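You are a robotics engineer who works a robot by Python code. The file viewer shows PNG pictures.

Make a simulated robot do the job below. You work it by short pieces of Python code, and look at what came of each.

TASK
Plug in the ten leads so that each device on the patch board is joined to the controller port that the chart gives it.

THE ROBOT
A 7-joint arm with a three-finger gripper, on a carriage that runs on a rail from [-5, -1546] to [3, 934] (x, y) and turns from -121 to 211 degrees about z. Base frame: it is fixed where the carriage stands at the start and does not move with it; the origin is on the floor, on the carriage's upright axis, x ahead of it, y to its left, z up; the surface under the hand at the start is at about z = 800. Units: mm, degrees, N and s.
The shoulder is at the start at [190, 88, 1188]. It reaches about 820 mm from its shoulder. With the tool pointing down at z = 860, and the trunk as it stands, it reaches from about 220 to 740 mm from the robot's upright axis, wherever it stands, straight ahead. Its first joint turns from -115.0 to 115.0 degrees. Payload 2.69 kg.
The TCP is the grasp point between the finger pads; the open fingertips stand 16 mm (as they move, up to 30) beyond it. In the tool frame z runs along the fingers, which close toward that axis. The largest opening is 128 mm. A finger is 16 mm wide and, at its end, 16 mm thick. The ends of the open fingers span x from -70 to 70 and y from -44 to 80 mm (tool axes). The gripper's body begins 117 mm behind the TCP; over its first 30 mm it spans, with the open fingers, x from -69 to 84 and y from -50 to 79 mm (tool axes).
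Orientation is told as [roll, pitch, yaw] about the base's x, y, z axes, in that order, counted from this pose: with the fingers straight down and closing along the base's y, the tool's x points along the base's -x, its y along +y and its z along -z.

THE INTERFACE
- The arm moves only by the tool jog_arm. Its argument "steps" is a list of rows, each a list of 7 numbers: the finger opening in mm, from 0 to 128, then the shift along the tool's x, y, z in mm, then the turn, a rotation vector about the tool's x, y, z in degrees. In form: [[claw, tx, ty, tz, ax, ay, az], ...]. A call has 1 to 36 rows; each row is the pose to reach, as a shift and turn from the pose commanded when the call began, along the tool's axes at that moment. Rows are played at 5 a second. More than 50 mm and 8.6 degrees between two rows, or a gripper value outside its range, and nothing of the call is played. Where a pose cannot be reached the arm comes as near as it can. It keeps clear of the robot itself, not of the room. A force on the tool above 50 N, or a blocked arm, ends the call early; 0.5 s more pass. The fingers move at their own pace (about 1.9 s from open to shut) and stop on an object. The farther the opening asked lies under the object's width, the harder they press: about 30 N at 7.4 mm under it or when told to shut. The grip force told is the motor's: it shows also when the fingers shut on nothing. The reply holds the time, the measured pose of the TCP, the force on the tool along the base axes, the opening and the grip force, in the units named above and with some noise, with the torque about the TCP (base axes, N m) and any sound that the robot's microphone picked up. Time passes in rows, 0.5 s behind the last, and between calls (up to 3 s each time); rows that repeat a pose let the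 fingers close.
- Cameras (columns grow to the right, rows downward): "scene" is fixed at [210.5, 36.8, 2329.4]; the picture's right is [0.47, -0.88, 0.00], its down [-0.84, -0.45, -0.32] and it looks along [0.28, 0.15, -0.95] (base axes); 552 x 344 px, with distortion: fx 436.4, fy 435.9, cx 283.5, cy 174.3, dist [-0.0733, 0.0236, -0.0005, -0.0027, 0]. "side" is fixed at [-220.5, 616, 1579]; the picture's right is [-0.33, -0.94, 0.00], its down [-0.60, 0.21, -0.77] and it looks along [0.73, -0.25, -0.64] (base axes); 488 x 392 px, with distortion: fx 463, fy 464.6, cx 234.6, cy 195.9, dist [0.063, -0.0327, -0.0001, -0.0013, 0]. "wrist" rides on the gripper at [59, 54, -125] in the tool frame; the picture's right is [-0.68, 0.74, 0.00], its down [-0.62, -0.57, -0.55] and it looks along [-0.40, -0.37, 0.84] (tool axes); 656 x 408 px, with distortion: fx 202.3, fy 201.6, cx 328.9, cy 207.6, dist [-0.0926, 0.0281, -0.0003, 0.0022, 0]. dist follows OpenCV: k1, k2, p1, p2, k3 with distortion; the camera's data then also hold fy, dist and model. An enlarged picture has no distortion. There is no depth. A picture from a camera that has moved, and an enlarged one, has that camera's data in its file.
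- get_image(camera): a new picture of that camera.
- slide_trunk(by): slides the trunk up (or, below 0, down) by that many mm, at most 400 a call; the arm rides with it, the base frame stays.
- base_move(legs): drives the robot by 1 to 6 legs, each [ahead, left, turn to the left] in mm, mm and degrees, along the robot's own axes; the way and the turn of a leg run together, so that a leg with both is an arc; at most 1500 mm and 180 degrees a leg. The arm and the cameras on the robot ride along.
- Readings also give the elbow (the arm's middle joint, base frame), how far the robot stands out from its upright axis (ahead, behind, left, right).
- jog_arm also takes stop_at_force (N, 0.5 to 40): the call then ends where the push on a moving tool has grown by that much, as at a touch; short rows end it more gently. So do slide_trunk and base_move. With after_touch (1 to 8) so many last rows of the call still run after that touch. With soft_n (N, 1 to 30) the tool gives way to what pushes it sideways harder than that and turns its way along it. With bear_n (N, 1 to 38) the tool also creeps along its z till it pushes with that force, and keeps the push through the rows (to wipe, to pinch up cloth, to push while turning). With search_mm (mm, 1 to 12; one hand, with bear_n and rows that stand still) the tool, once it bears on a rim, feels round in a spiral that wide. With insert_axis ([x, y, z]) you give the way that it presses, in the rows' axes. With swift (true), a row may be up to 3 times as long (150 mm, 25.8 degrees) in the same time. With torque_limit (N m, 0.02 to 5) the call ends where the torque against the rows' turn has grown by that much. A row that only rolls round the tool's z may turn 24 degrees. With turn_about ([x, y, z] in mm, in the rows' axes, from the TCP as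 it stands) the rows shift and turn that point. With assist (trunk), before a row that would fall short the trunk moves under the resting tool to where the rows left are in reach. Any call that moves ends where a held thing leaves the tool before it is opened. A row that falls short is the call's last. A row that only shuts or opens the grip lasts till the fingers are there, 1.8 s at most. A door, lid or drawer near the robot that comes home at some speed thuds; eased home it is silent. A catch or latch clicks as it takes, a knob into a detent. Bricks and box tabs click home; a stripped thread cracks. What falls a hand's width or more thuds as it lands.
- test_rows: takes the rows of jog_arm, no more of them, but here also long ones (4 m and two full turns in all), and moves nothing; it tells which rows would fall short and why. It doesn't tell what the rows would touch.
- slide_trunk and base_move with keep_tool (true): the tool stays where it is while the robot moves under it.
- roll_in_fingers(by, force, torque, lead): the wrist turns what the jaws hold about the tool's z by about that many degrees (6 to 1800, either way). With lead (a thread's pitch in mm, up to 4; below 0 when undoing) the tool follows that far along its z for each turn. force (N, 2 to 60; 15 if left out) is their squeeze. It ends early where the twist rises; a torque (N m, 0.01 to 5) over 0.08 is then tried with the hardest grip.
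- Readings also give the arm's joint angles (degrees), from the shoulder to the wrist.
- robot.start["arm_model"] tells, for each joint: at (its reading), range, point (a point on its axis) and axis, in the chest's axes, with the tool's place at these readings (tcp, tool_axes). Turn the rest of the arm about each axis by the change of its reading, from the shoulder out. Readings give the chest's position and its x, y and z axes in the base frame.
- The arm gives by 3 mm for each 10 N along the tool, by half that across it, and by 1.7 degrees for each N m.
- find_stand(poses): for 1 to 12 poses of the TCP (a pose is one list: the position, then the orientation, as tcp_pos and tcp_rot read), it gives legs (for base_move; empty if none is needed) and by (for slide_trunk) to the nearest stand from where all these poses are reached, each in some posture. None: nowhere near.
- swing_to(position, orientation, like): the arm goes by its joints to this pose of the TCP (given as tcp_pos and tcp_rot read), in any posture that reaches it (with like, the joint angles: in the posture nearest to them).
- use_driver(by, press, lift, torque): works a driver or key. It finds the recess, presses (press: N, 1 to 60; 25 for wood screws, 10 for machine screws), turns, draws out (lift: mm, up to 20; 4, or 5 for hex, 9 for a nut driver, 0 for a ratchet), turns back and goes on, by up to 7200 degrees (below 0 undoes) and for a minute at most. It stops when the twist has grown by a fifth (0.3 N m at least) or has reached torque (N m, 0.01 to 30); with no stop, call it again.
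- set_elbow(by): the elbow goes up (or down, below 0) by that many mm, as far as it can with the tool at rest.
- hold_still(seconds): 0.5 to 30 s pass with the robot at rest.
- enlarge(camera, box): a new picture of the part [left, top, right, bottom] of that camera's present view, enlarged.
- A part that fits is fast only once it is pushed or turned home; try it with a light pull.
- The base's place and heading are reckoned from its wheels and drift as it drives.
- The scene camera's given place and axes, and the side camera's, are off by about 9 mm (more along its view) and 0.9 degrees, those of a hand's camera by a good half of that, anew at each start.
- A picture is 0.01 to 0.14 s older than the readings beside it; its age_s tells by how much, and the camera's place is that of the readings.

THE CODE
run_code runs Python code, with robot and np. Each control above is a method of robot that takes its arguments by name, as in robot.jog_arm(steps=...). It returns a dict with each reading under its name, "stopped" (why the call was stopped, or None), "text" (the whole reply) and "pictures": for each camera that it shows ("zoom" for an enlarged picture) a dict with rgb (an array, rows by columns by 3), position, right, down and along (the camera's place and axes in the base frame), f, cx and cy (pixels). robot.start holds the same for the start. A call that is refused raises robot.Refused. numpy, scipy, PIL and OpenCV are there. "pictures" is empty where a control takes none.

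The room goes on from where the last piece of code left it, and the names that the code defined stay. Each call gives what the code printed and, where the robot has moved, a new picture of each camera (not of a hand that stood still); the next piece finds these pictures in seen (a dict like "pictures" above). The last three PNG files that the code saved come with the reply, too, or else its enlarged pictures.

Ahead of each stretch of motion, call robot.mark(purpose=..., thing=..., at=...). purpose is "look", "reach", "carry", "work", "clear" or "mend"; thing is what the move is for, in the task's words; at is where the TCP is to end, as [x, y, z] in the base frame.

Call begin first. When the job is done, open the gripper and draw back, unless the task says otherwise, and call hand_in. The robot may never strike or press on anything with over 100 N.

Request:
begin()

```text
The code runs in /workdir/runs/start0.
time: 0.0
tcp_pos: [425.3, 248.8, 1171.7]
tcp_rot: [0.0, -0.1, 0.0]
force: [0.9, 0.3, -1.0]
wrist_torque: [0.01, -0.01, -0.01]
width: 128.0
grip_force: 0.0
joint angles: [-34.2, 0.0, 3.6, 104.7, -24.7, 85.1, 9.6]
elbow: [232.6, 116.9, 1492.4]
trunk travel left (down, up): [-825.0, 165.0]
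robot x, y, heading: [-1.4, -0.7, -0.3]
stands out: [506.0, 219.0, 1144.0, 1757.0]
chest position: [1.2, 0.3, 1207.8]
chest axes: [[1.0, 0.0, 0.0], [0.0, 1.0, 0.0], [0.0, 0.0, 1.0]]
at 0 s; pictures: scene, wrist, side
```

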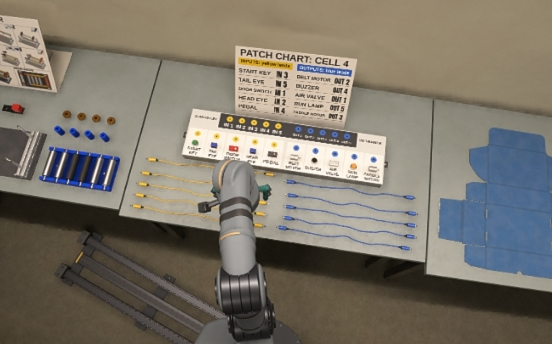

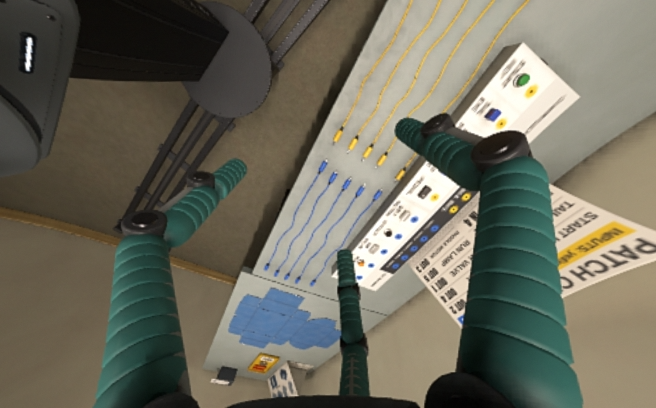

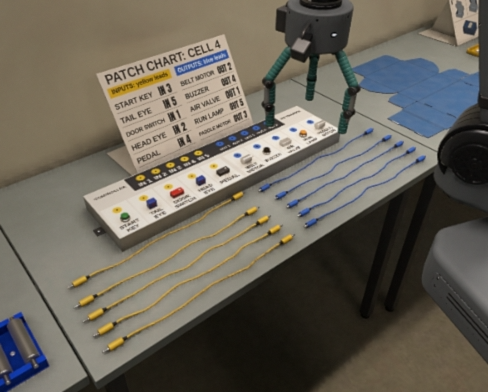

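```python
from PIL import Image
import cv2
print(robot.start.keys())
print(robot.start['arm_model'])
for k,v in robot.start['pictures'].items():
    print(k,{a:(b if a!='rgb' else b.shape) for a,b in v.items()})
def save(p,name,sc=1):
    im=Image.fromarray(p['rgb'] if isinstance(p,dict) else p)
    if sc!=1: im=im.resize((int(im.width*sc),int(im.height*sc)),Image.LANCZOS)
    im.save(name)
r=robot.enlarge(camera='scene',box=[225,35,365,125]); z1=r['pictures']['zoom']; save(z1,'a.png')
print({a:(b if a!='rgb' else b.shape) for a,b in z1.items()})
r=robot.enlarge(camera='scene',box=[175,100,295,190]); z2=r['pictures']['zoom']; save(z2,'b.png')
r=robot.enlarge(camera='scene',box=[275,110,395,200]); z3=r['pictures']['zoom']; save(z3,'c.png')
```

```text
dict_keys(['stopped', 'text', 'time', 'tcp_pos', 'tcp_rot', 'force', 'wrist_torque', 'width', 'grip_force', 'joint angles', 'elbow', 'trunk travel left (down, up)', 'robot x, y, heading', 'stands out', 'chest position', 'chest axes', 'pictures', 'arm_model'])
{'at': [-34.2, -0.01, 3.61, 104.71, -24.65, 85.1, 9.55], 'range': [[-112.0, 112.0], [-135.0, 135.0], [-18.0, 155.0], [2.0, 147.0], [-164.0, 164.0], [-164.0, 164.0], [-172.0, 172.0]], 'point': [[60.0, 0.0, -100.0], [189.9, 88.2, -20.0], [189.9, 88.2, 0.0], [233.8, 118.1, 284.4], [301.5, 164.1, 294.3], [425.9, 248.7, 244.5], [425.9, 248.7, 174.5]], 'axis': [[0.0, 0.0, -1.0], [0.0, 0.0, -1.0], [-0.5622, 0.827, 0.0], [-0.5622, 0.827, 0.0], [0.7851, 0.5337, -0.3143], [-0.1436, 0.854, -0.5001], [-0.0001, 0.0001, -1.0]], 'slides': [False, False, False, False, False, False, False], 'tcp': [425.9, 248.7, -35.5], 'tool_axes': [[-1.0, 0.0001, 0.0001], [0.0001, 1.0, 0.0001], [-0.0001, 0.0001, -1.0]]}
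scene {'position': array([ 210.5,   36.8, 2329.4]), 'right': array([ 0.4707, -0.8823,  0.    ]), 'down': array([-0.8357, -0.4458, -0.3207]), 'along': array([ 0.2829,  0.1509, -0.9472]), 'f': 436.4, 'cx': 283.5, 'cy': 174.3, 'fy': 435.9, 'dist': array([-0.0733,  0.0236, -0.0005, -0.0027,  0.    ]), 'model': 'radial', 'age_s': 0.069, 'rgb': (344, 552, 3)}
wrist {'position': array([ 366.3,  304.3, 1297. ]), 'right': array([ 0.6767,  0.7364, -0.0011]), 'down': array([ 0.6154, -0.5647,  0.5499]), 'along': array([ 0.4043, -0.3727, -0.8352]), 'f': 202.3, 'cx': 328.9, 'cy': 207.6, 'fy': 201.6, 'dist': array([-0.0926,  0.0281, -0.0003,  0.0022,  0.    ]), 'model': 'radial', 'age_s': 0.041, 'rgb': (408, 656, 3)}
side {'position': array([-220.5,  616. , 1579. ]), 'right': array([-0.3279, -0.9447,  0.    ]), 'down': array([-0.6014,  0.2088, -0.7712]), 'along': array([ 0.7286, -0.2529, -0.6366]), 'f': 463.0, 'cx': 234.6, 'cy': 195.9, 'fy': 464.6, 'dist': array([ 0.063 , -0.0327, -0.0001, -0.0013,  0.    ]), 'model': 'radial', 'age_s': 0.035, 'rgb': (392, 488, 3)}
{'position': array([ 210.5,   36.8, 2329.4]), 'right': array([ 0.4707, -0.8823,  0.    ]), 'down': array([-0.8357, -0.4458, -0.3207]), 'along': array([ 0.2829,  0.1509, -0.9472]), 'f': 1652.5, 'cx': 230.8, 'cy': 533.5, 'age_s': 0.069, 'rgb': (347, 552, 3)}
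at 0 s; pictures: a.png, b.png, c.png
```

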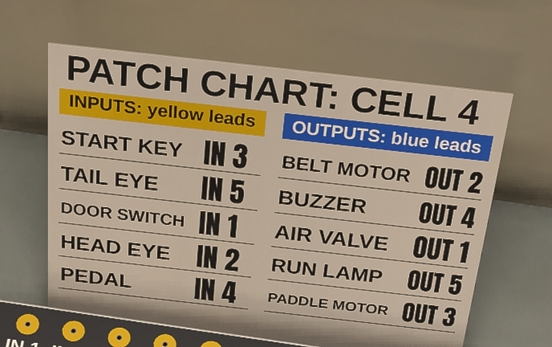

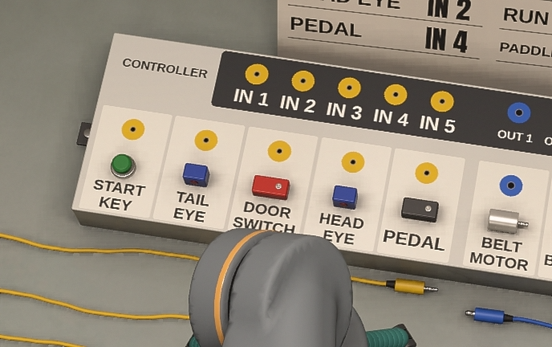

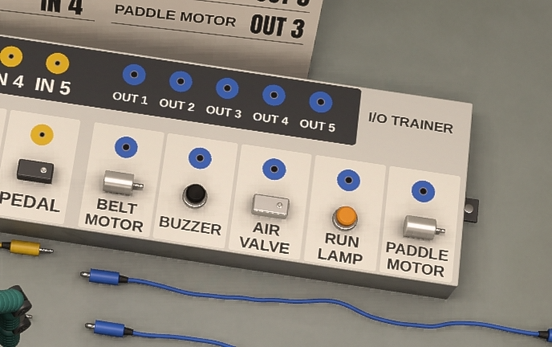

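```python
r=robot.enlarge(camera='side',box=[55,255,155,365]); z1=r['pictures']['zoom']; save(z1,'a.png',1.5)
r=robot.enlarge(camera='side',box=[215,170,325,260]); z2=r['pictures']['zoom']; save(z2,'b.png',1.5)
r=robot.enlarge(camera='side',box=[75,140,225,260]); z3=r['pictures']['zoom']; save(z3,'c.png',1.5)
```

```text
at 0 s; pictures: a.png, b.png, c.png
```

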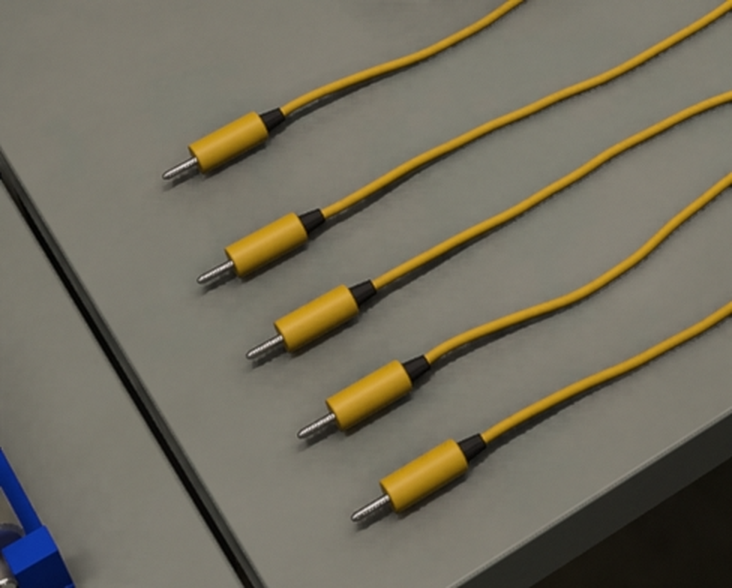

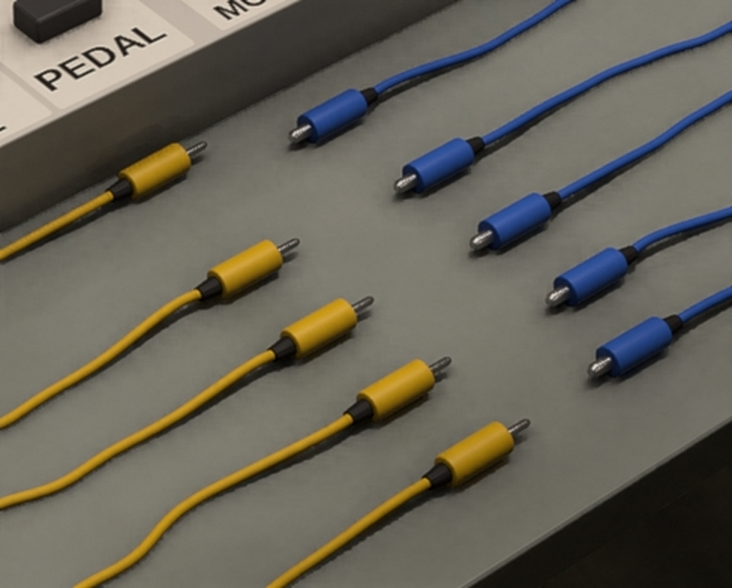

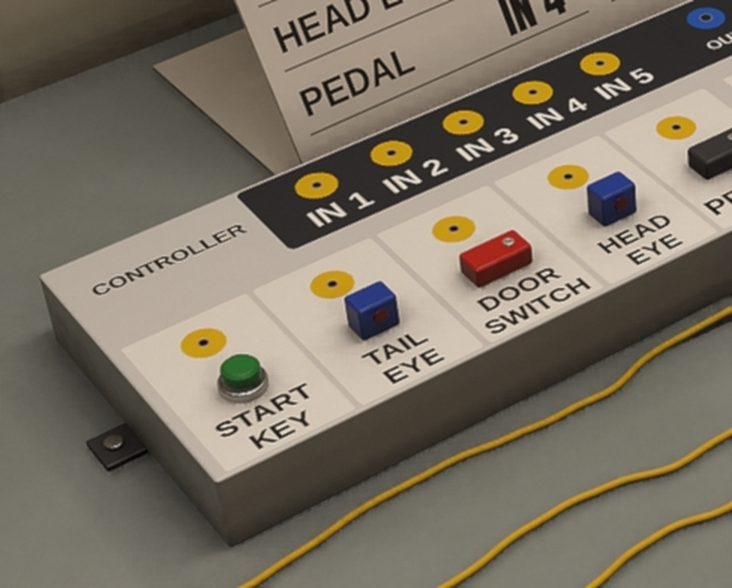

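```python
r=robot.enlarge(camera='side',box=[240,0,380,145]); z1=r['pictures']['zoom']; save(z1,'a.png',2)
r=robot.enlarge(camera='wrist',box=[300,100,500,300]); z2=r['pictures']['zoom']; save(z2,'b.png',2)
r=robot.enlarge(camera='wrist',box=[120,130,280,270]); z3=r['pictures']['zoom']; save(z3,'c.png',1.5)
```

```text
at 0 s; pictures: a.png, b.png, c.png
```

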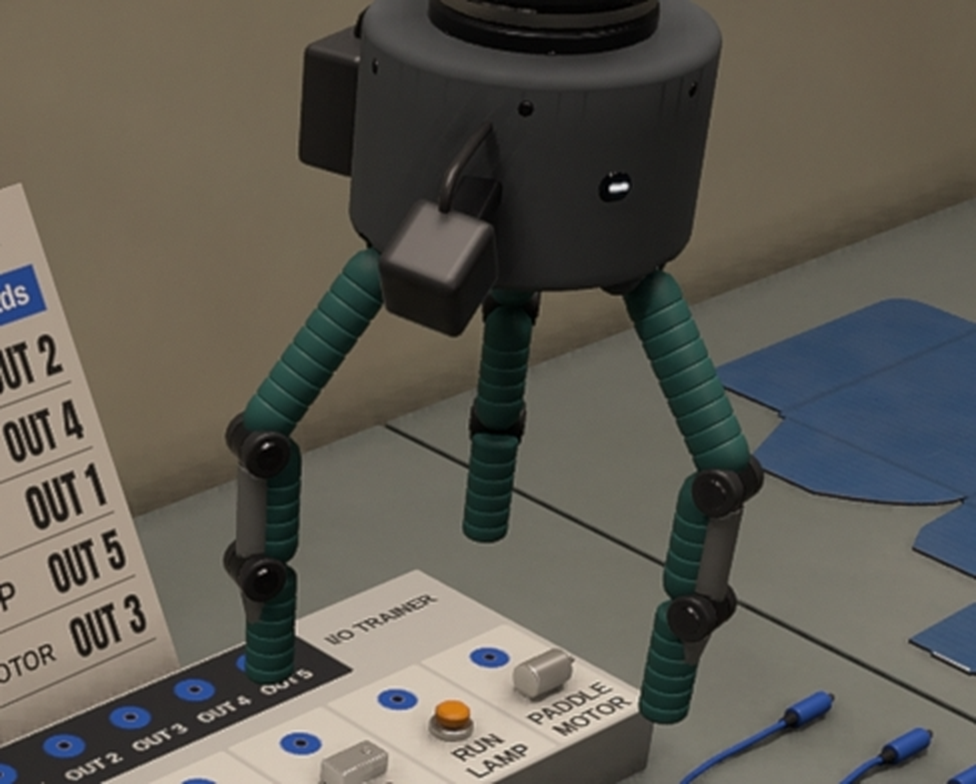

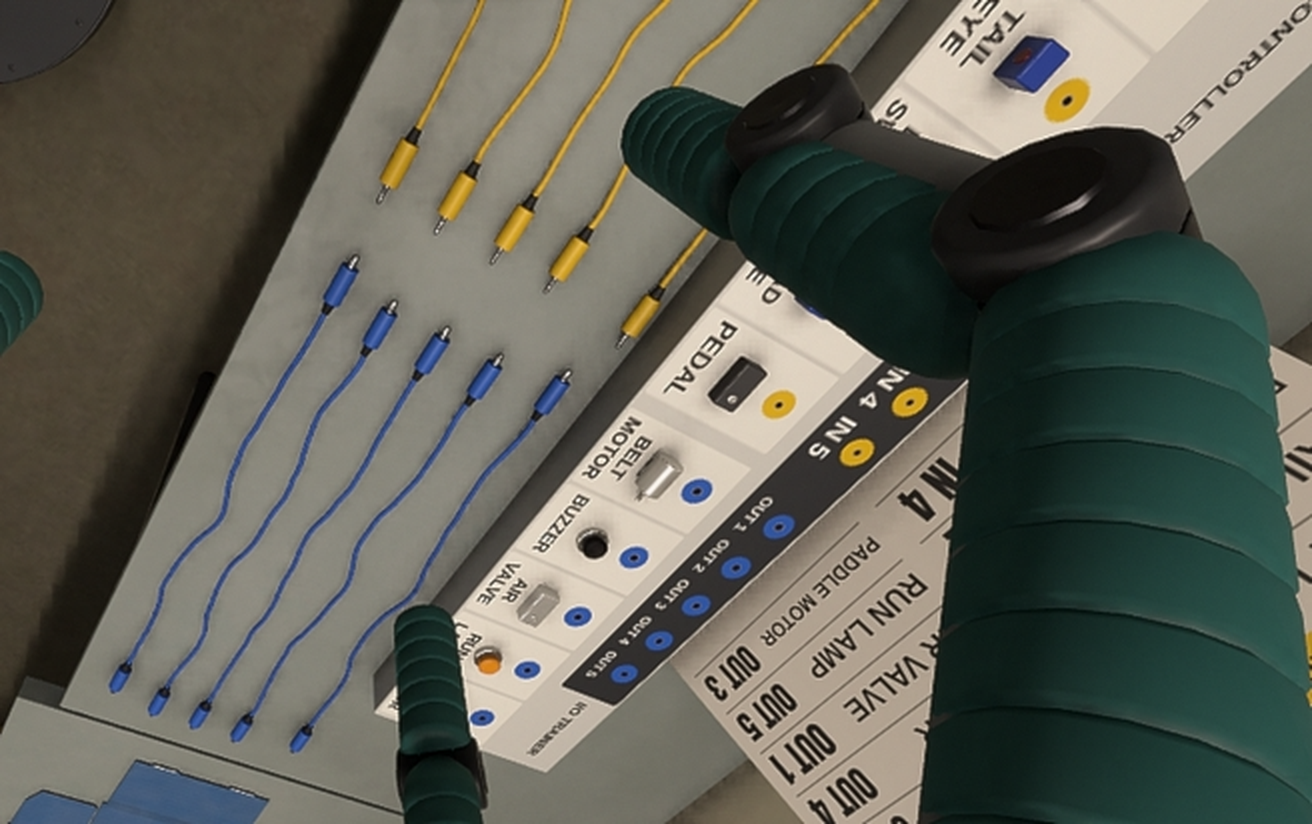

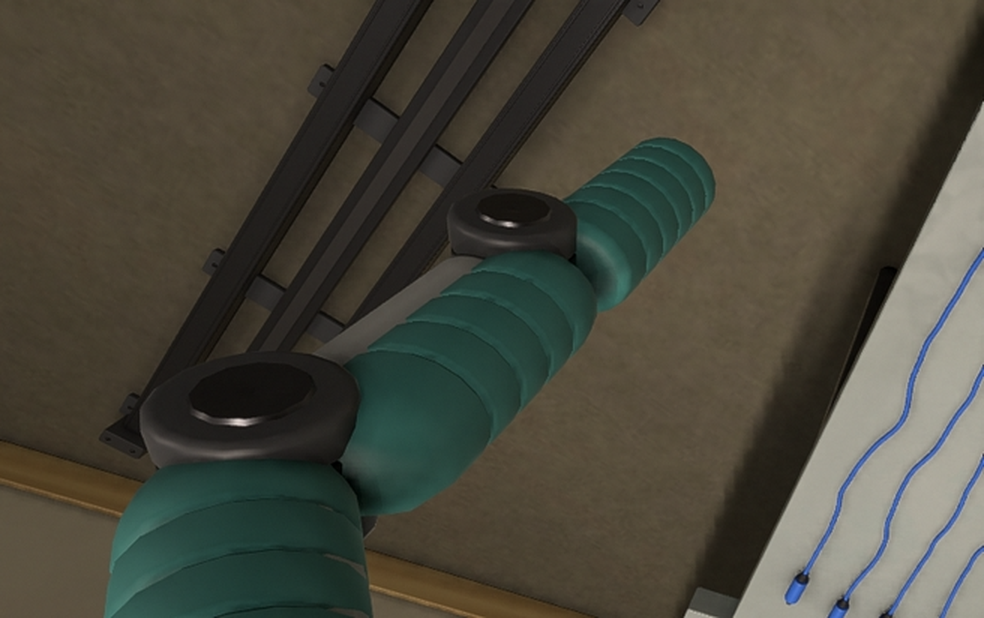

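```python
import numpy as np, cv2, pickle
from scipy.spatial.transform import Rotation as Rot
from scipy.optimize import least_squares
np.set_printoptions(precision=2,suppress=True,linewidth=160)
def camR(c): return np.array([c['right'],c['down'],c['along']])
def proj(c,P):
    P=np.atleast_2d(P); q=(P-c['position'])@camR(c).T
    x=q[:,0]/q[:,2]; y=q[:,1]/q[:,2]
    if 'dist' in c:
        k1,k2,p1,p2,k3=c['dist']; r2=x*x+y*y; s=1+k1*r2+k2*r2*r2+k3*r2**3
        x,y=x*s+2*p1*x*y+p2*(r2+2*x*x), y*s+p1*(r2+2*y*y)+2*p2*x*y
    return np.c_[c['cx']+c['f']*x, c['cy']+c.get('fy',c['f'])*y]
def normpt(c,uv):
    uv=np.atleast_2d(np.array(uv,float))
    if 'dist' in c:
        K=np.array([[c['f'],0,c['cx']],[0,c['fy'],c['cy']],[0,0,1]])
        return cv2.undistortPointsIter(uv[:,None,:],K,np.array(c['dist']),None,None,(3,50,1e-9))[:,0,:]
    return np.c_[(uv[:,0]-c['cx'])/c['f'],(uv[:,1]-c['cy'])/c.get('fy',c['f'])]
def ray(c,uv):
    n=normpt(c,uv); d=np.c_[n,np.ones(len(n))]@camR(c); return d/np.linalg.norm(d,axis=1)[:,None]
def onz(c,uv,z):
    d=ray(c,uv); t=(z-c['position'][2])/d[:,2]; return c['position']+d*t[:,None]
def tri(obs):
    A=np.zeros((3,3)); b=np.zeros(3)
    for c,uv in obs:
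        d=ray(c,uv)[0]; M=np.eye(3)-np.outer(d,d); A+=M; b+=M@c['position']
    return np.linalg.solve(A,b)
def zoom(cam,box): return robot.enlarge(camera=cam,box=[int(round(b)) for b in box])['pictures']['zoom']
S0=robot.start['pictures']
def masks(rgb):
    hsv=cv2.cvtColor(rgb,cv2.COLOR_RGB2HSV); h,s,v=[hsv[...,i].astype(int) for i in range(3)]
    return (h>14)&(h<32)&(s>130)&(v>70), (h>100)&(h<125)&(s>90)&(v>50)
def rings(c):
    out=[]
    for ci,m in enumerate(masks(c['rgb'])):
        cs,hi=cv2.findContours(m.astype(np.uint8),cv2.RETR_CCOMP,cv2.CHAIN_APPROX_NONE)
        if hi is None: continue
        for i,k in enumerate(cs):
            if hi[0][i][3]==-1 and hi[0][i][2]!=-1 and len(k)>25:
                e=cv2.fitEllipse(k); a=cv2.contourArea(k)
                if abs(a/(np.pi*e[1][0]*e[1][1]/4)-1)<0.04 and k[:,0,0].min()>1 and k[:,0,1].min()>1 and k[:,0,0].max()<m.shape[1]-2 and k[:,0,1].max()<m.shape[0]-2:
                    out.append((ci,np.array(e[0]),e[1]))
    return out
det={}
boxes={'scene':[[185,105,277,163],[215,108,307,166],[280,118,372,176],[300,120,392,178]],
       'side':[[100,160,181,225],[150,140,231,205],[205,120,286,185],[260,95,341,160]],
       'wrist':[[350,210,460,290],[400,180,500,250],[470,60,580,140]]}
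Z={}
for cam in boxes:
    det[cam]=[];Z[cam]=[]
    for b in boxes[cam]:
        z=zoom(cam,b); Z[cam].append(z)
        for ci,uv,ax in rings(z):
            P=onz(z,uv,840)[0]; det[cam].append((ci,z,uv,P))
            print(cam,ci,uv,P,np.array(ax)*np.linalg.norm(P-z['position'])/z['f'])
```

```text
scene 0 [418.25 221.44] [716.99 427.09 840.  ] [19.72 21.52]
scene 0 [304.29 204.45] [693.55 495.4  840.  ] [19.83 22.15]
scene 0 [190.56 187.48] [670.06 563.89 840.  ] [19.87 21.96]
scene 0 [ 77.37 170.66] [646.53 632.35 840.  ] [19.86 22.29]
scene 0 [484.35 116.52] [799.17 425.37 840.  ] [21.17 23.33]
scene 0 [412.72 105.91] [784.32 468.86 840.  ] [21.09 23.22]
scene 0 [341.02  95.44] [769.32 512.46 840.  ] [21.12 23.31]
scene 0 [269.24  84.76] [754.38 556.31 840.  ] [21.11 23.75]
scene 0 [353.86 219.56] [740.75 359.02 840.  ] [19.71 21.39]
scene 0 [239.57 202.59] [717.35 427.1  840.  ] [19.67 21.54]
scene 0 [125.36 185.65] [693.84 495.44 840.  ] [19.8  22.09]
scene 0 [378.02 108.31] [814.41 381.67 840.  ] [20.97 23.64]
scene 0 [305.73  97.7 ] [799.42 425.34 840.  ] [21.05 23.31]
scene 0 [233.89  87.21] [784.45 468.84 840.  ] [21.08 23.19]
scene 0 [162.06  76.58] [769.53 512.52 840.  ] [21.06 23.34]
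scene 0 [90.2 66.1] [754.46 556.28 840.  ] [21.08 23.87]
scene 1 [484.89 239.12] [767.4  281.31 840.  ] [19.36 20.93]
scene 1 [497.24 125.93] [838.95 309.88 840.  ] [20.47 22.75]
scene 1 [442.75 231.53] [837.25  77.73 840.  ] [19.44 21.38]
scene 1 [327.03 214.38] [813.95 145.46 840.  ] [19.44 21.51]
scene 1 [211.7  197.32] [790.59 213.27 840.  ] [19.35 21.  ]
scene 1 [ 96.89 180.19] [767.31 281.12 840.  ] [19.38 20.92]
scene 1 [399.46 109.71] [898.43 136.22 840.  ] [20.73 23.05]
scene 1 [326.58  98.96] [883.57 179.61 840.  ] [20.55 22.62]
scene 1 [254.08  88.32] [868.72 222.88 840.  ] [20.57 22.46]
scene 1 [181.79  77.65] [853.91 266.18 840.  ] [20.66 22.56]
scene 1 [109.22  67.01] [838.95 309.74 840.  ] [20.45 22.76]
scene 1 [438.73 236.53] [860.68  10.15 840.  ] [19.49 21.89]
scene 1 [322.85 219.43] [837.36  77.75 840.  ] [19.41 21.48]
scene 1 [207.39 202.25] [814.11 145.46 840.  ] [19.51 21.5 ]
scene 1 [ 92.25 185.17] [790.78 213.27 840.  ] [19.43 21.01]
scene 1 [279.67  97.76] [898.57 136.23 840.  ] [20.69 23.16]
scene 1 [206.87  87.09] [883.67 179.62 840.  ] [20.51 22.79]
scene 1 [134.54  76.39] [868.88 222.88 840.  ] [20.64 22.52]
scene 1 [62.37 65.85] [854.   266.14 840.  ] [20.49 22.47]
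side 0 [102.38 300.72] [667.94 607.21 840.  ] [14.17 23.22]
side 0 [260.61 228.65] [691.94 539.18 840.  ] [13.75 22.66]
side 0 [410.06 160.63] [715.98 470.95 840.  ] [13.35 22.58]
side 0 [241.47 106.93] [776.85 531.75 840.  ] [14.02 23.98]
side 0 [333.47  67.4 ] [792.23 488.11 840.  ] [13.76 23.4 ]
side 0 [421.93  29.32] [807.6  444.59 840.  ] [13.49 23.22]
side 0 [109.92 281.5 ] [715.76 470.93 840.  ] [13.34 22.59]
side 0 [250.32 217.5 ] [739.83 402.75 840.  ] [12.88 21.93]
side 0 [ 33.55 188.48] [792.03 488.08 840.  ] [13.77 23.43]
side 0 [382.67 157.11] [763.9  334.72 840.  ] [12.61 21.77]
side 0 [121.69 150.47] [807.44 444.59 840.  ] [13.43 23.24]
side 0 [206.81 113.87] [822.78 401.1  840.  ] [13.26 23.24]
side 0 [289.39  78.38] [838.17 357.43 840.  ] [13.1  23.28]
side 1 [419.26  22.44] [863.58 285.58 840.  ] [13.15 23.3 ]
side 0 [ 51.88 276.86] [763.96 334.57 840.  ] [12.59 21.72]
side 1 [194.53 211.94] [791.38 256.73 840.  ] [11.87 21.34]
side 1 [312.32 158.39] [815.32 188.68 840.  ] [11.44 21.64]
side 1 [ 88.53 142.43] [863.55 285.39 840.  ] [13.18 23.23]
side 1 [164.02 110.01] [878.92 241.72 840.  ] [12.85 23.12]
side 1 [424.33 107.44] [839.31 120.5  840.  ] [11.31 21.78]
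side 1 [236.82  78.68] [894.3  198.19 840.  ] [12.68 23.18]
side 1 [307.24  48.42] [909.61 154.73 840.  ] [12.61 23.23]
side 0 [261.08 220.55] [842.95  28.42 840.  ] [11.13 18.56]
side 1 [ 93.3  256.88] [839.46 120.51 840.  ] [11.26 21.94]
side 1 [199.92 208.4 ] [863.43  52.37 840.  ] [10.84 21.8 ]
side 1 [301.46 162.06] [887.57 -15.88 840.  ] [10.65 22.16]
wrist 1 [ 92.54 336.91] [882.73 -22.91 840.  ] [14.17 22.94]
wrist 1 [273.84 280.69] [919.06 105.88 840.  ] [17.09 26.21]
wrist 1 [150.47 275.86] [857.83  46.34 840.  ] [14.72 22.82]
wrist 1 [318.01 238.64] [903.13 149.9  840.  ] [17.42 26.42]
wrist 1 [214.53 208.21] [832.97 115.3  840.  ] [15.65 23.29]
wrist 1 [365.16 193.84] [887.33 193.69 840.  ] [17.79 26.54]
wrist 1 [415.86 145.68] [871.53 237.51 840.  ] [18.25 27.28]
wrist 1 [286.1  132.76] [808.22 184.13 840.  ] [16.35 23.59]
wrist 1 [470.48  93.61] [855.59 281.41 840.  ] [19.09 28.55]
wrist 1 [366.07  48.33] [783.55 252.57 840.  ] [17.35 24.68]
wrist 0 [341.63 174.37] [829.58 353.49 840.  ] [20.28 31.12]
wrist 0 [228.78 105.49] [755.47 330.71 840.  ] [19.21 27.25]
wrist 0 [417.88 101.9 ] [813.81 397.18 840.  ] [21.13 32.57]
wrist 1 [166.68 340.78] [871.52 237.49 840.  ] [18.22 27.34]
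wrist 1 [228.61 281.84] [855.65 281.35 840.  ] [18.96 28.39]
wrist 1 [110.41 230.44] [783.62 252.59 840.  ] [17.41 24.78]
wrist 0 [212.02 326.26] [682.2  534.62 840.  ] [25.05 40.85]
wrist 0 [369.7  159.69] [657.78 602.18 840.  ] [28.29 49.74]
at 0 s; pictures: 019_zoom.png, 020_zoom.png, 021_zoom.png
```

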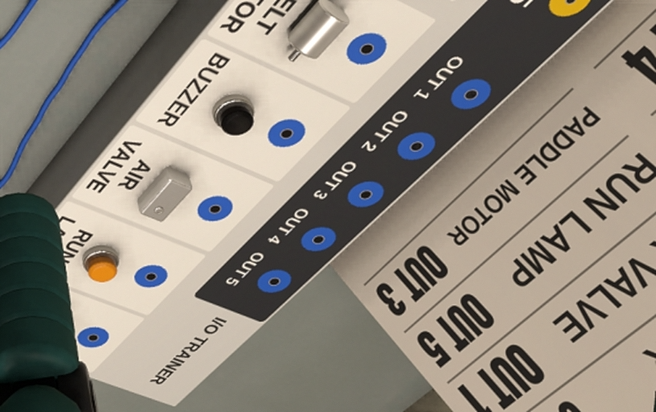

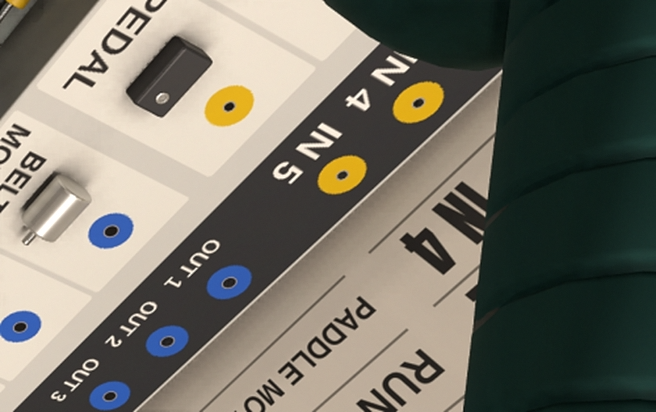

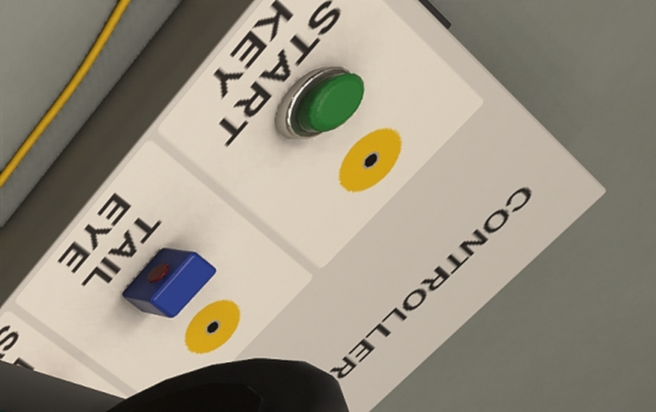

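```python
names=['START','TAIL','DOOR','HEAD','PEDAL','BELT','BUZZER','AIR','RUN','PADDLE','IN1','IN2','IN3','IN4','IN5','OUT1','OUT2','OUT3','OUT4','OUT5']
nom=np.array([[646.5,632.3],[670,563.9],[693.6,495.4],[717,427.1],[740.7,359],[767.4,281.2],[790.6,213.3],[814,145.5],[837.3,77.7],[860.7,10.1],
 [754.4,556.3],[769.4,512.5],[784.4,468.8],[799.3,425.4],[814.4,381.7],[839,309.8],[854,266.2],[868.8,222.9],[883.6,179.6],[898.5,136.2]])
offs={'scene':(0,0),'side':(23,-25),'wrist':(16,-29)}
OBS=[]
for cam in det:
    for ci,z,uv,P in det[cam]:
        d=np.linalg.norm(nom+offs[cam]-P[:2],axis=1); i=d.argmin()
        if d[i]<12 and ci==((i%10)>=5): OBS.append((cam,z,uv,i))
def corr(c,x):
    c=dict(c); R=Rot.from_rotvec(np.radians(x[3:6])).as_matrix()
    c['position']=c['position']+x[:3]
    for k in('right','down','along'): c[k]=R@c[k]
    return c
def res(x):
    cx={'scene':x[0:6],'side':x[6:12],'wrist':x[12:18]}; P=np.c_[x[19:].reshape(-1,2),np.full(20,x[18])]
    r=[]
    for cam,z,uv,i in OBS: r+=list((proj(corr(z,cx[cam]),P[i])[0]-uv)/0.5)
    for cam,s in(('scene',1),('side',1),('wrist',.55)): r+=list(cx[cam][:3]/(6*s))+list(cx[cam][3:]/(0.55*s))
    return np.array(r)
x0=np.r_[np.zeros(18),840,(nom+[15,-25]).ravel()]
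s=least_squares(res,x0); x=s.x
print(x[:18].reshape(3,6),x[18],np.sqrt(np.mean(s.fun**2)))
SP=np.c_[x[19:].reshape(-1,2),np.full(20,x[18])]; print(SP); print(np.linalg.norm(np.diff(SP,axis=0),axis=1))
print(np.sqrt(np.diag(np.linalg.inv(s.jac.T@s.jac)))[:22])
CX={'scene':x[0:6],'side':x[6:12],'wrist':x[12:18]}
za=zoom('side',[95,310,150,365]); save(za,'a.png',2)
zb=zoom('wrist',[335,180,395,240]); save(zb,'b.png',2)
zc=zoom('scene',[260,172,320,240]); save(zc,'c.png',2)
```

```text
[[ 2.56 -0.45 -0.9  -0.87 -0.37 -0.04]
 [-2.56 -1.09  0.1  -0.04  0.11 -0.08]
 [-0.    0.47  0.24  0.5   0.07 -0.06]] 844.9071655784526 0.25490751460865946
[[655.9  604.58 844.91]
 [679.63 537.07 844.91]
 [703.31 469.42 844.91]
 [726.98 401.8  844.91]
 [750.72 334.3  844.91]
 [777.76 257.07 844.91]
 [801.41 189.54 844.91]
 [825.12 121.96 844.91]
 [848.81  54.39 844.91]
 [872.6  -13.23 844.91]
 [763.55 529.66 844.91]
 [778.68 486.36 844.91]
 [793.83 443.23 844.91]
 [808.91 400.12 844.91]
 [824.13 356.81 844.91]
 [849.11 285.48 844.91]
 [864.33 242.12 844.91]
 [879.44 199.01 844.91]
 [894.53 155.92 844.91]
 [909.69 112.69 844.91]]
[ 71.56  71.67  71.65  71.55  81.83  71.55  71.62  71.6   71.68 553.73  45.86  45.72  45.67  45.91  75.57  45.96  45.68  45.65  45.82]
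[4.82 4.92 5.25 0.19 0.21 0.22 3.89 3.8  3.38 0.09 0.11 0.22 2.96 2.86 2.97 0.1  0.15 0.22 4.71 4.15 3.83 4.18]
at 0 s; pictures: a.png, b.png, c.png
```

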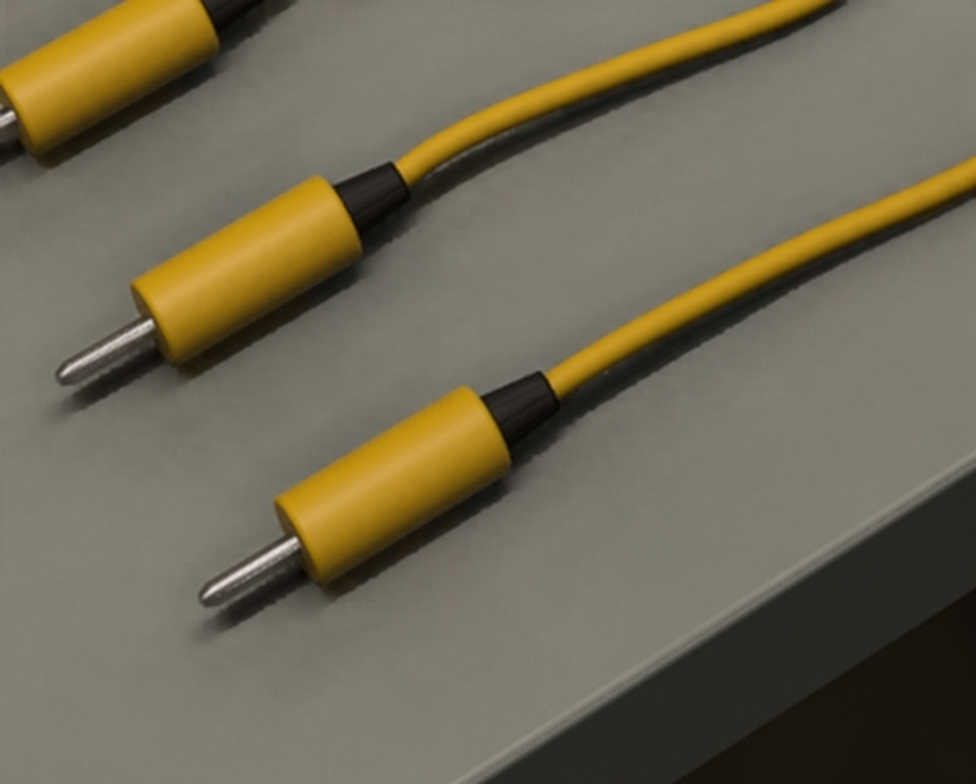

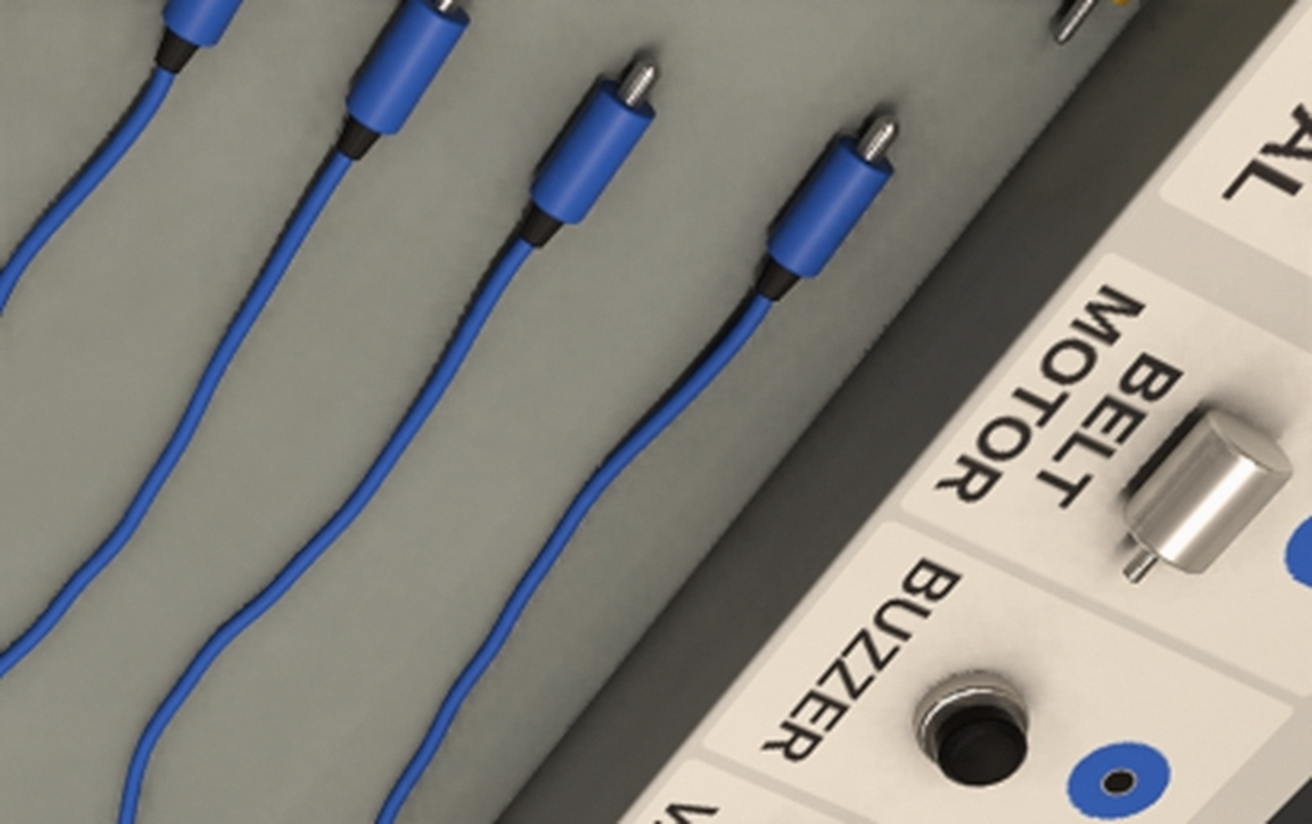

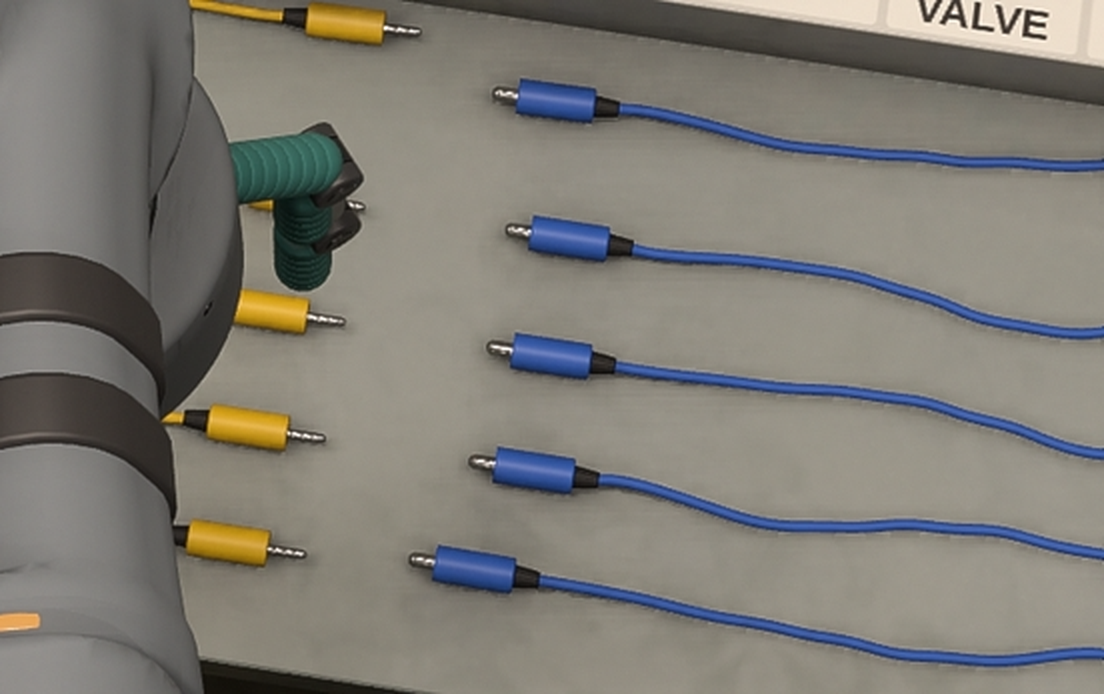

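```python
zaC=corr(za,CX['side']); zbC=corr(zb,CX['wrist']); zcC=corr(zc,CX['scene'])
def h(p): return (np.array(p,float)+.5)/2-.5
# blue plug 1 in wrist and scene
print(tri([(zbC,h([886,118])),(zcC,h([493,95]))]), tri([(zbC,h([767,293])),(zcC,h([619,109]))]))
print(tri([(zbC,h([648,61])),(zcC,h([506,230]))]), tri([(zbC,h([533,240])),(zcC,h([633,248]))]))
for nm,pts in [('blue',[[493,95],[518,97],[595,105],[619,109],[558,82],[554,119]]),('yel',[[421,32],[384,29],[307,19],[283,16],[347,6],[343,41]])]:
    P=onz(zcC,h(pts),810); print(nm,P,np.linalg.norm(np.diff(P,axis=0),axis=1))
P=onz(zaC,h([[200,601],[298,548],[490,429],[552,386]]),810); print(P,np.linalg.norm(np.diff(P,axis=0),axis=1))
print(np.linalg.norm(P[1]-zaC['position'])/zaC['f']/2)
z1=zoom('scene',[110,140,230,230]); save(z1,'a.png',2)
z2=zoom('scene',[350,175,450,260]); save(z2,'b.png',2)
z3=zoom('side',[80,25,300,200]); save(z3,'c.png',2)
```

```text
[654.78 240.14 806.81] [671.95 197.97 806.67]
[612.58 212.42 805.71] [628.53 169.72 806.22]
blue [[653.93 239.78 810.  ]
 [657.53 231.51 810.  ]
 [668.   205.73 810.  ]
 [670.76 197.44 810.  ]
 [669.37 221.49 810.  ]
 [656.34 216.26 810.  ]] [ 9.02 27.83  8.74 24.09 14.05]
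yel [[662.67 273.89 810.  ]
 [657.33 286.19 810.  ]
 [647.47 312.49 810.  ]
 [644.35 320.67 810.  ]
 [658.69 302.15 810.  ]
 [646.29 297.03 810.  ]] [13.41 28.09  8.75 23.42 13.42]
[[309.23 685.68 810.  ]
 [312.86 672.75 810.  ]
 [322.39 646.55 810.  ]
 [326.23 637.8  810.  ]] [13.42 27.88  9.56]
0.14047453933498008
at 0 s; pictures: a.png, b.png, c.png
```

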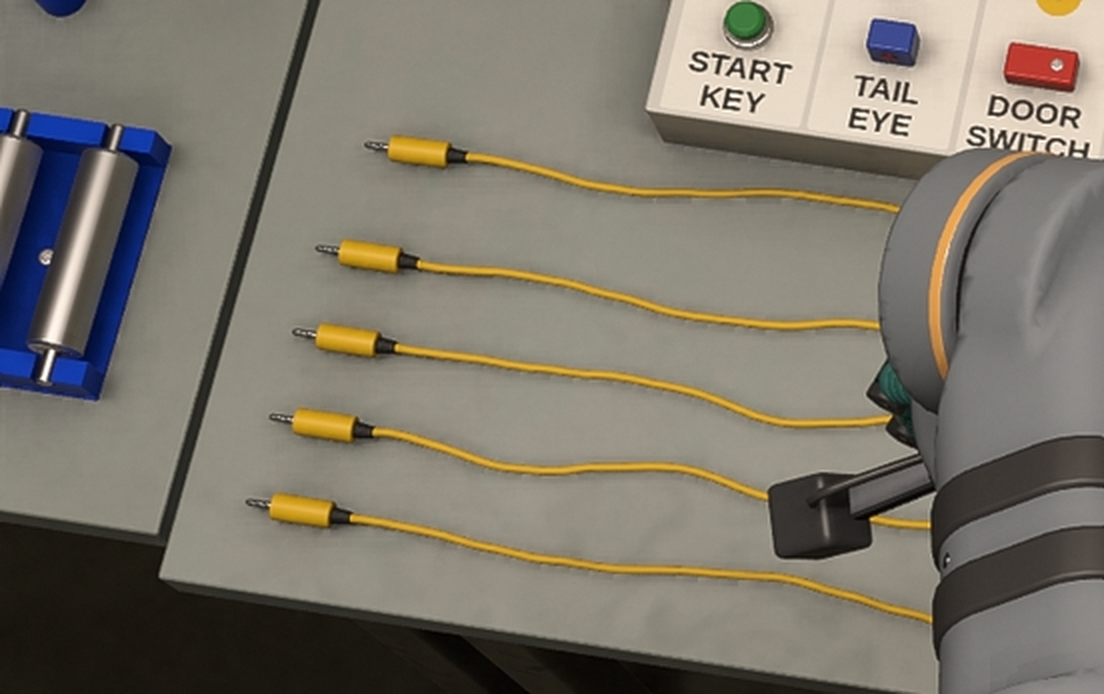

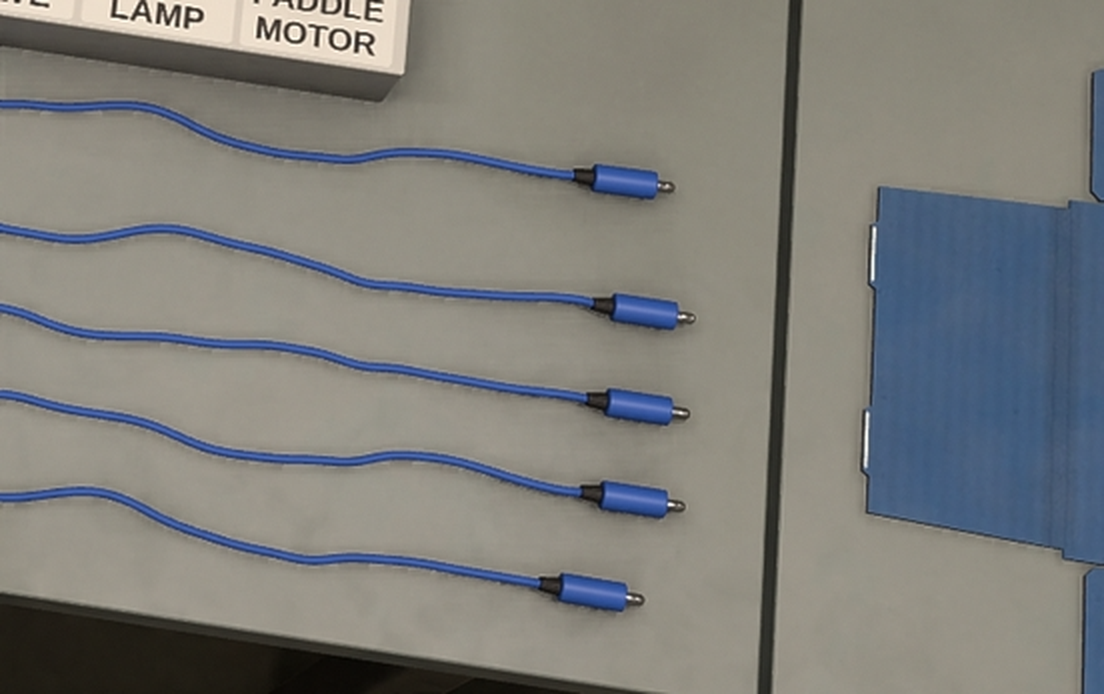

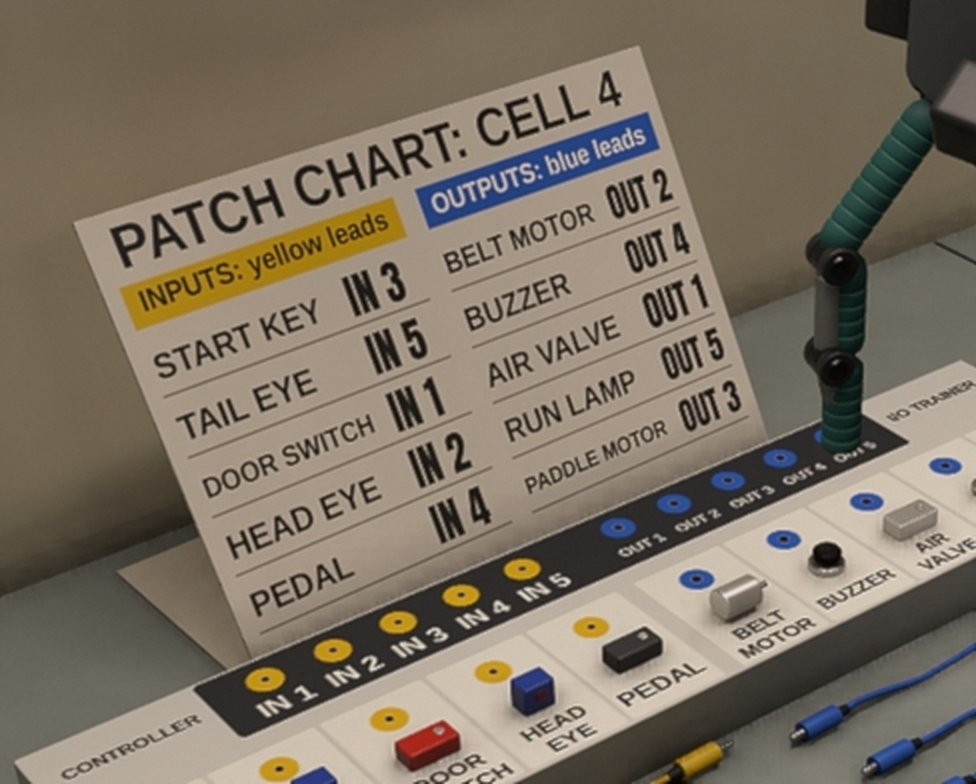

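```python
sdir=SP[9]-SP[0]; sdir/=np.linalg.norm(sdir); tdir=np.cross([0,0,1],sdir); UP=np.array([0,0,1.])
O=SP[0].copy(); O[2]=0
def W(s,t,z): return O+s*sdir+t*tdir+z*UP
def B(P): P=np.atleast_2d(P)-O; return np.c_[P@sdir,P@tdir,P[:,2]]
print(sdir,tdir); print(B(SP))
def tiles(cam,s0,s1,t0,t1,z,k=5):
    c=corr(S0[cam],CX[cam]); uv=proj(c,np.array([W(s,t,z) for s in(s0,s1) for t in(t0,t1)]))
    H,Wd=c['rgb'].shape[:2]; w,hh=Wd/k,H/k; out=[]
    u0,v0=np.maximum(uv.min(0),0); u1,v1=np.minimum(uv.max(0),[Wd,H])
    for u in np.arange(u0,u1,w*.88):
        for v in np.arange(v0,v1,hh*.88):
            a=min(u,Wd-w); b=min(v,H-hh)
            out.append(corr(zoom(cam,[a,b,a+w,b+hh]),CX[cam]))
    return out
def ortho(cs,s0,s1,t0,t1,z,ppm=1.4,grid=50):
    ss,tt=np.meshgrid(np.arange(s0,s1,1/ppm),np.arange(t1,t0,-1/ppm))
    P=O+ss.reshape(-1,1)*sdir+tt.reshape(-1,1)*tdir+z*UP
    img=np.zeros(ss.shape+(3,),np.uint8)
    for c in cs:
        uv=proj(c,P).astype(np.float32).reshape(ss.shape+(2,)); H,Wd=c['rgb'].shape[:2]
        m=(uv[...,0]>1)&(uv[...,0]<Wd-2)&(uv[...,1]>1)&(uv[...,1]<H-2)
        img[m]=cv2.remap(c['rgb'],uv[...,0],uv[...,1],cv2.INTER_CUBIC)[m]
    if grid:
        for s in np.arange(np.ceil(s0/grid)*grid,s1,grid):
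            xx=int((s-s0)*ppm); cv2.line(img,(xx,0),(xx,8),(255,0,0),1); cv2.putText(img,str(int(s)),(xx-10,20),0,0.38,(255,0,0),1)
            for t in np.arange(np.ceil(t0/grid)*grid,t1,grid): cv2.circle(img,(xx,int((t1-t)*ppm)),1,(255,0,0),-1)
        for t in np.arange(np.ceil(t0/grid)*grid,t1,grid):
            yy=int((t1-t)*ppm); cv2.putText(img,str(int(t)),(2,yy+4),0,0.38,(255,0,0),1)
    return img
T=tiles('scene',-220,880,-360,200,806,k=4)
save(ortho(T,-220,880,-360,200,806.5),'a.png'); save(ortho(T,-220,880,-360,200,845),'b.png')
T2=tiles('side',-220,880,-360,200,806,k=3); save(ortho(T2,-220,880,-360,200,806.5),'c.png')
```

```text
[ 0.33 -0.94  0.  ] [ 0.94  0.33 -0.  ]
[[  0.     0.   844.91]
 [ 71.56   0.05 844.91]
 [143.23  -0.01 844.91]
 [214.88  -0.04 844.91]
 [286.43   0.01 844.91]
 [368.26  -0.03 844.91]
 [439.81  -0.06 844.91]
 [511.43  -0.06 844.91]
 [583.03  -0.06 844.91]
 [654.71  -0.   844.91]
 [106.33  76.78 844.91]
 [152.19  76.73 844.91]
 [197.91  76.75 844.91]
 [243.57  76.71 844.91]
 [289.49  76.74 844.91]
 [365.06  76.71 844.91]
 [411.02  76.72 844.91]
 [456.7   76.7  844.91]
 [502.35  76.68 844.91]
 [548.17  76.68 844.91]]
at 0 s; pictures: a.png, b.png, c.png
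```

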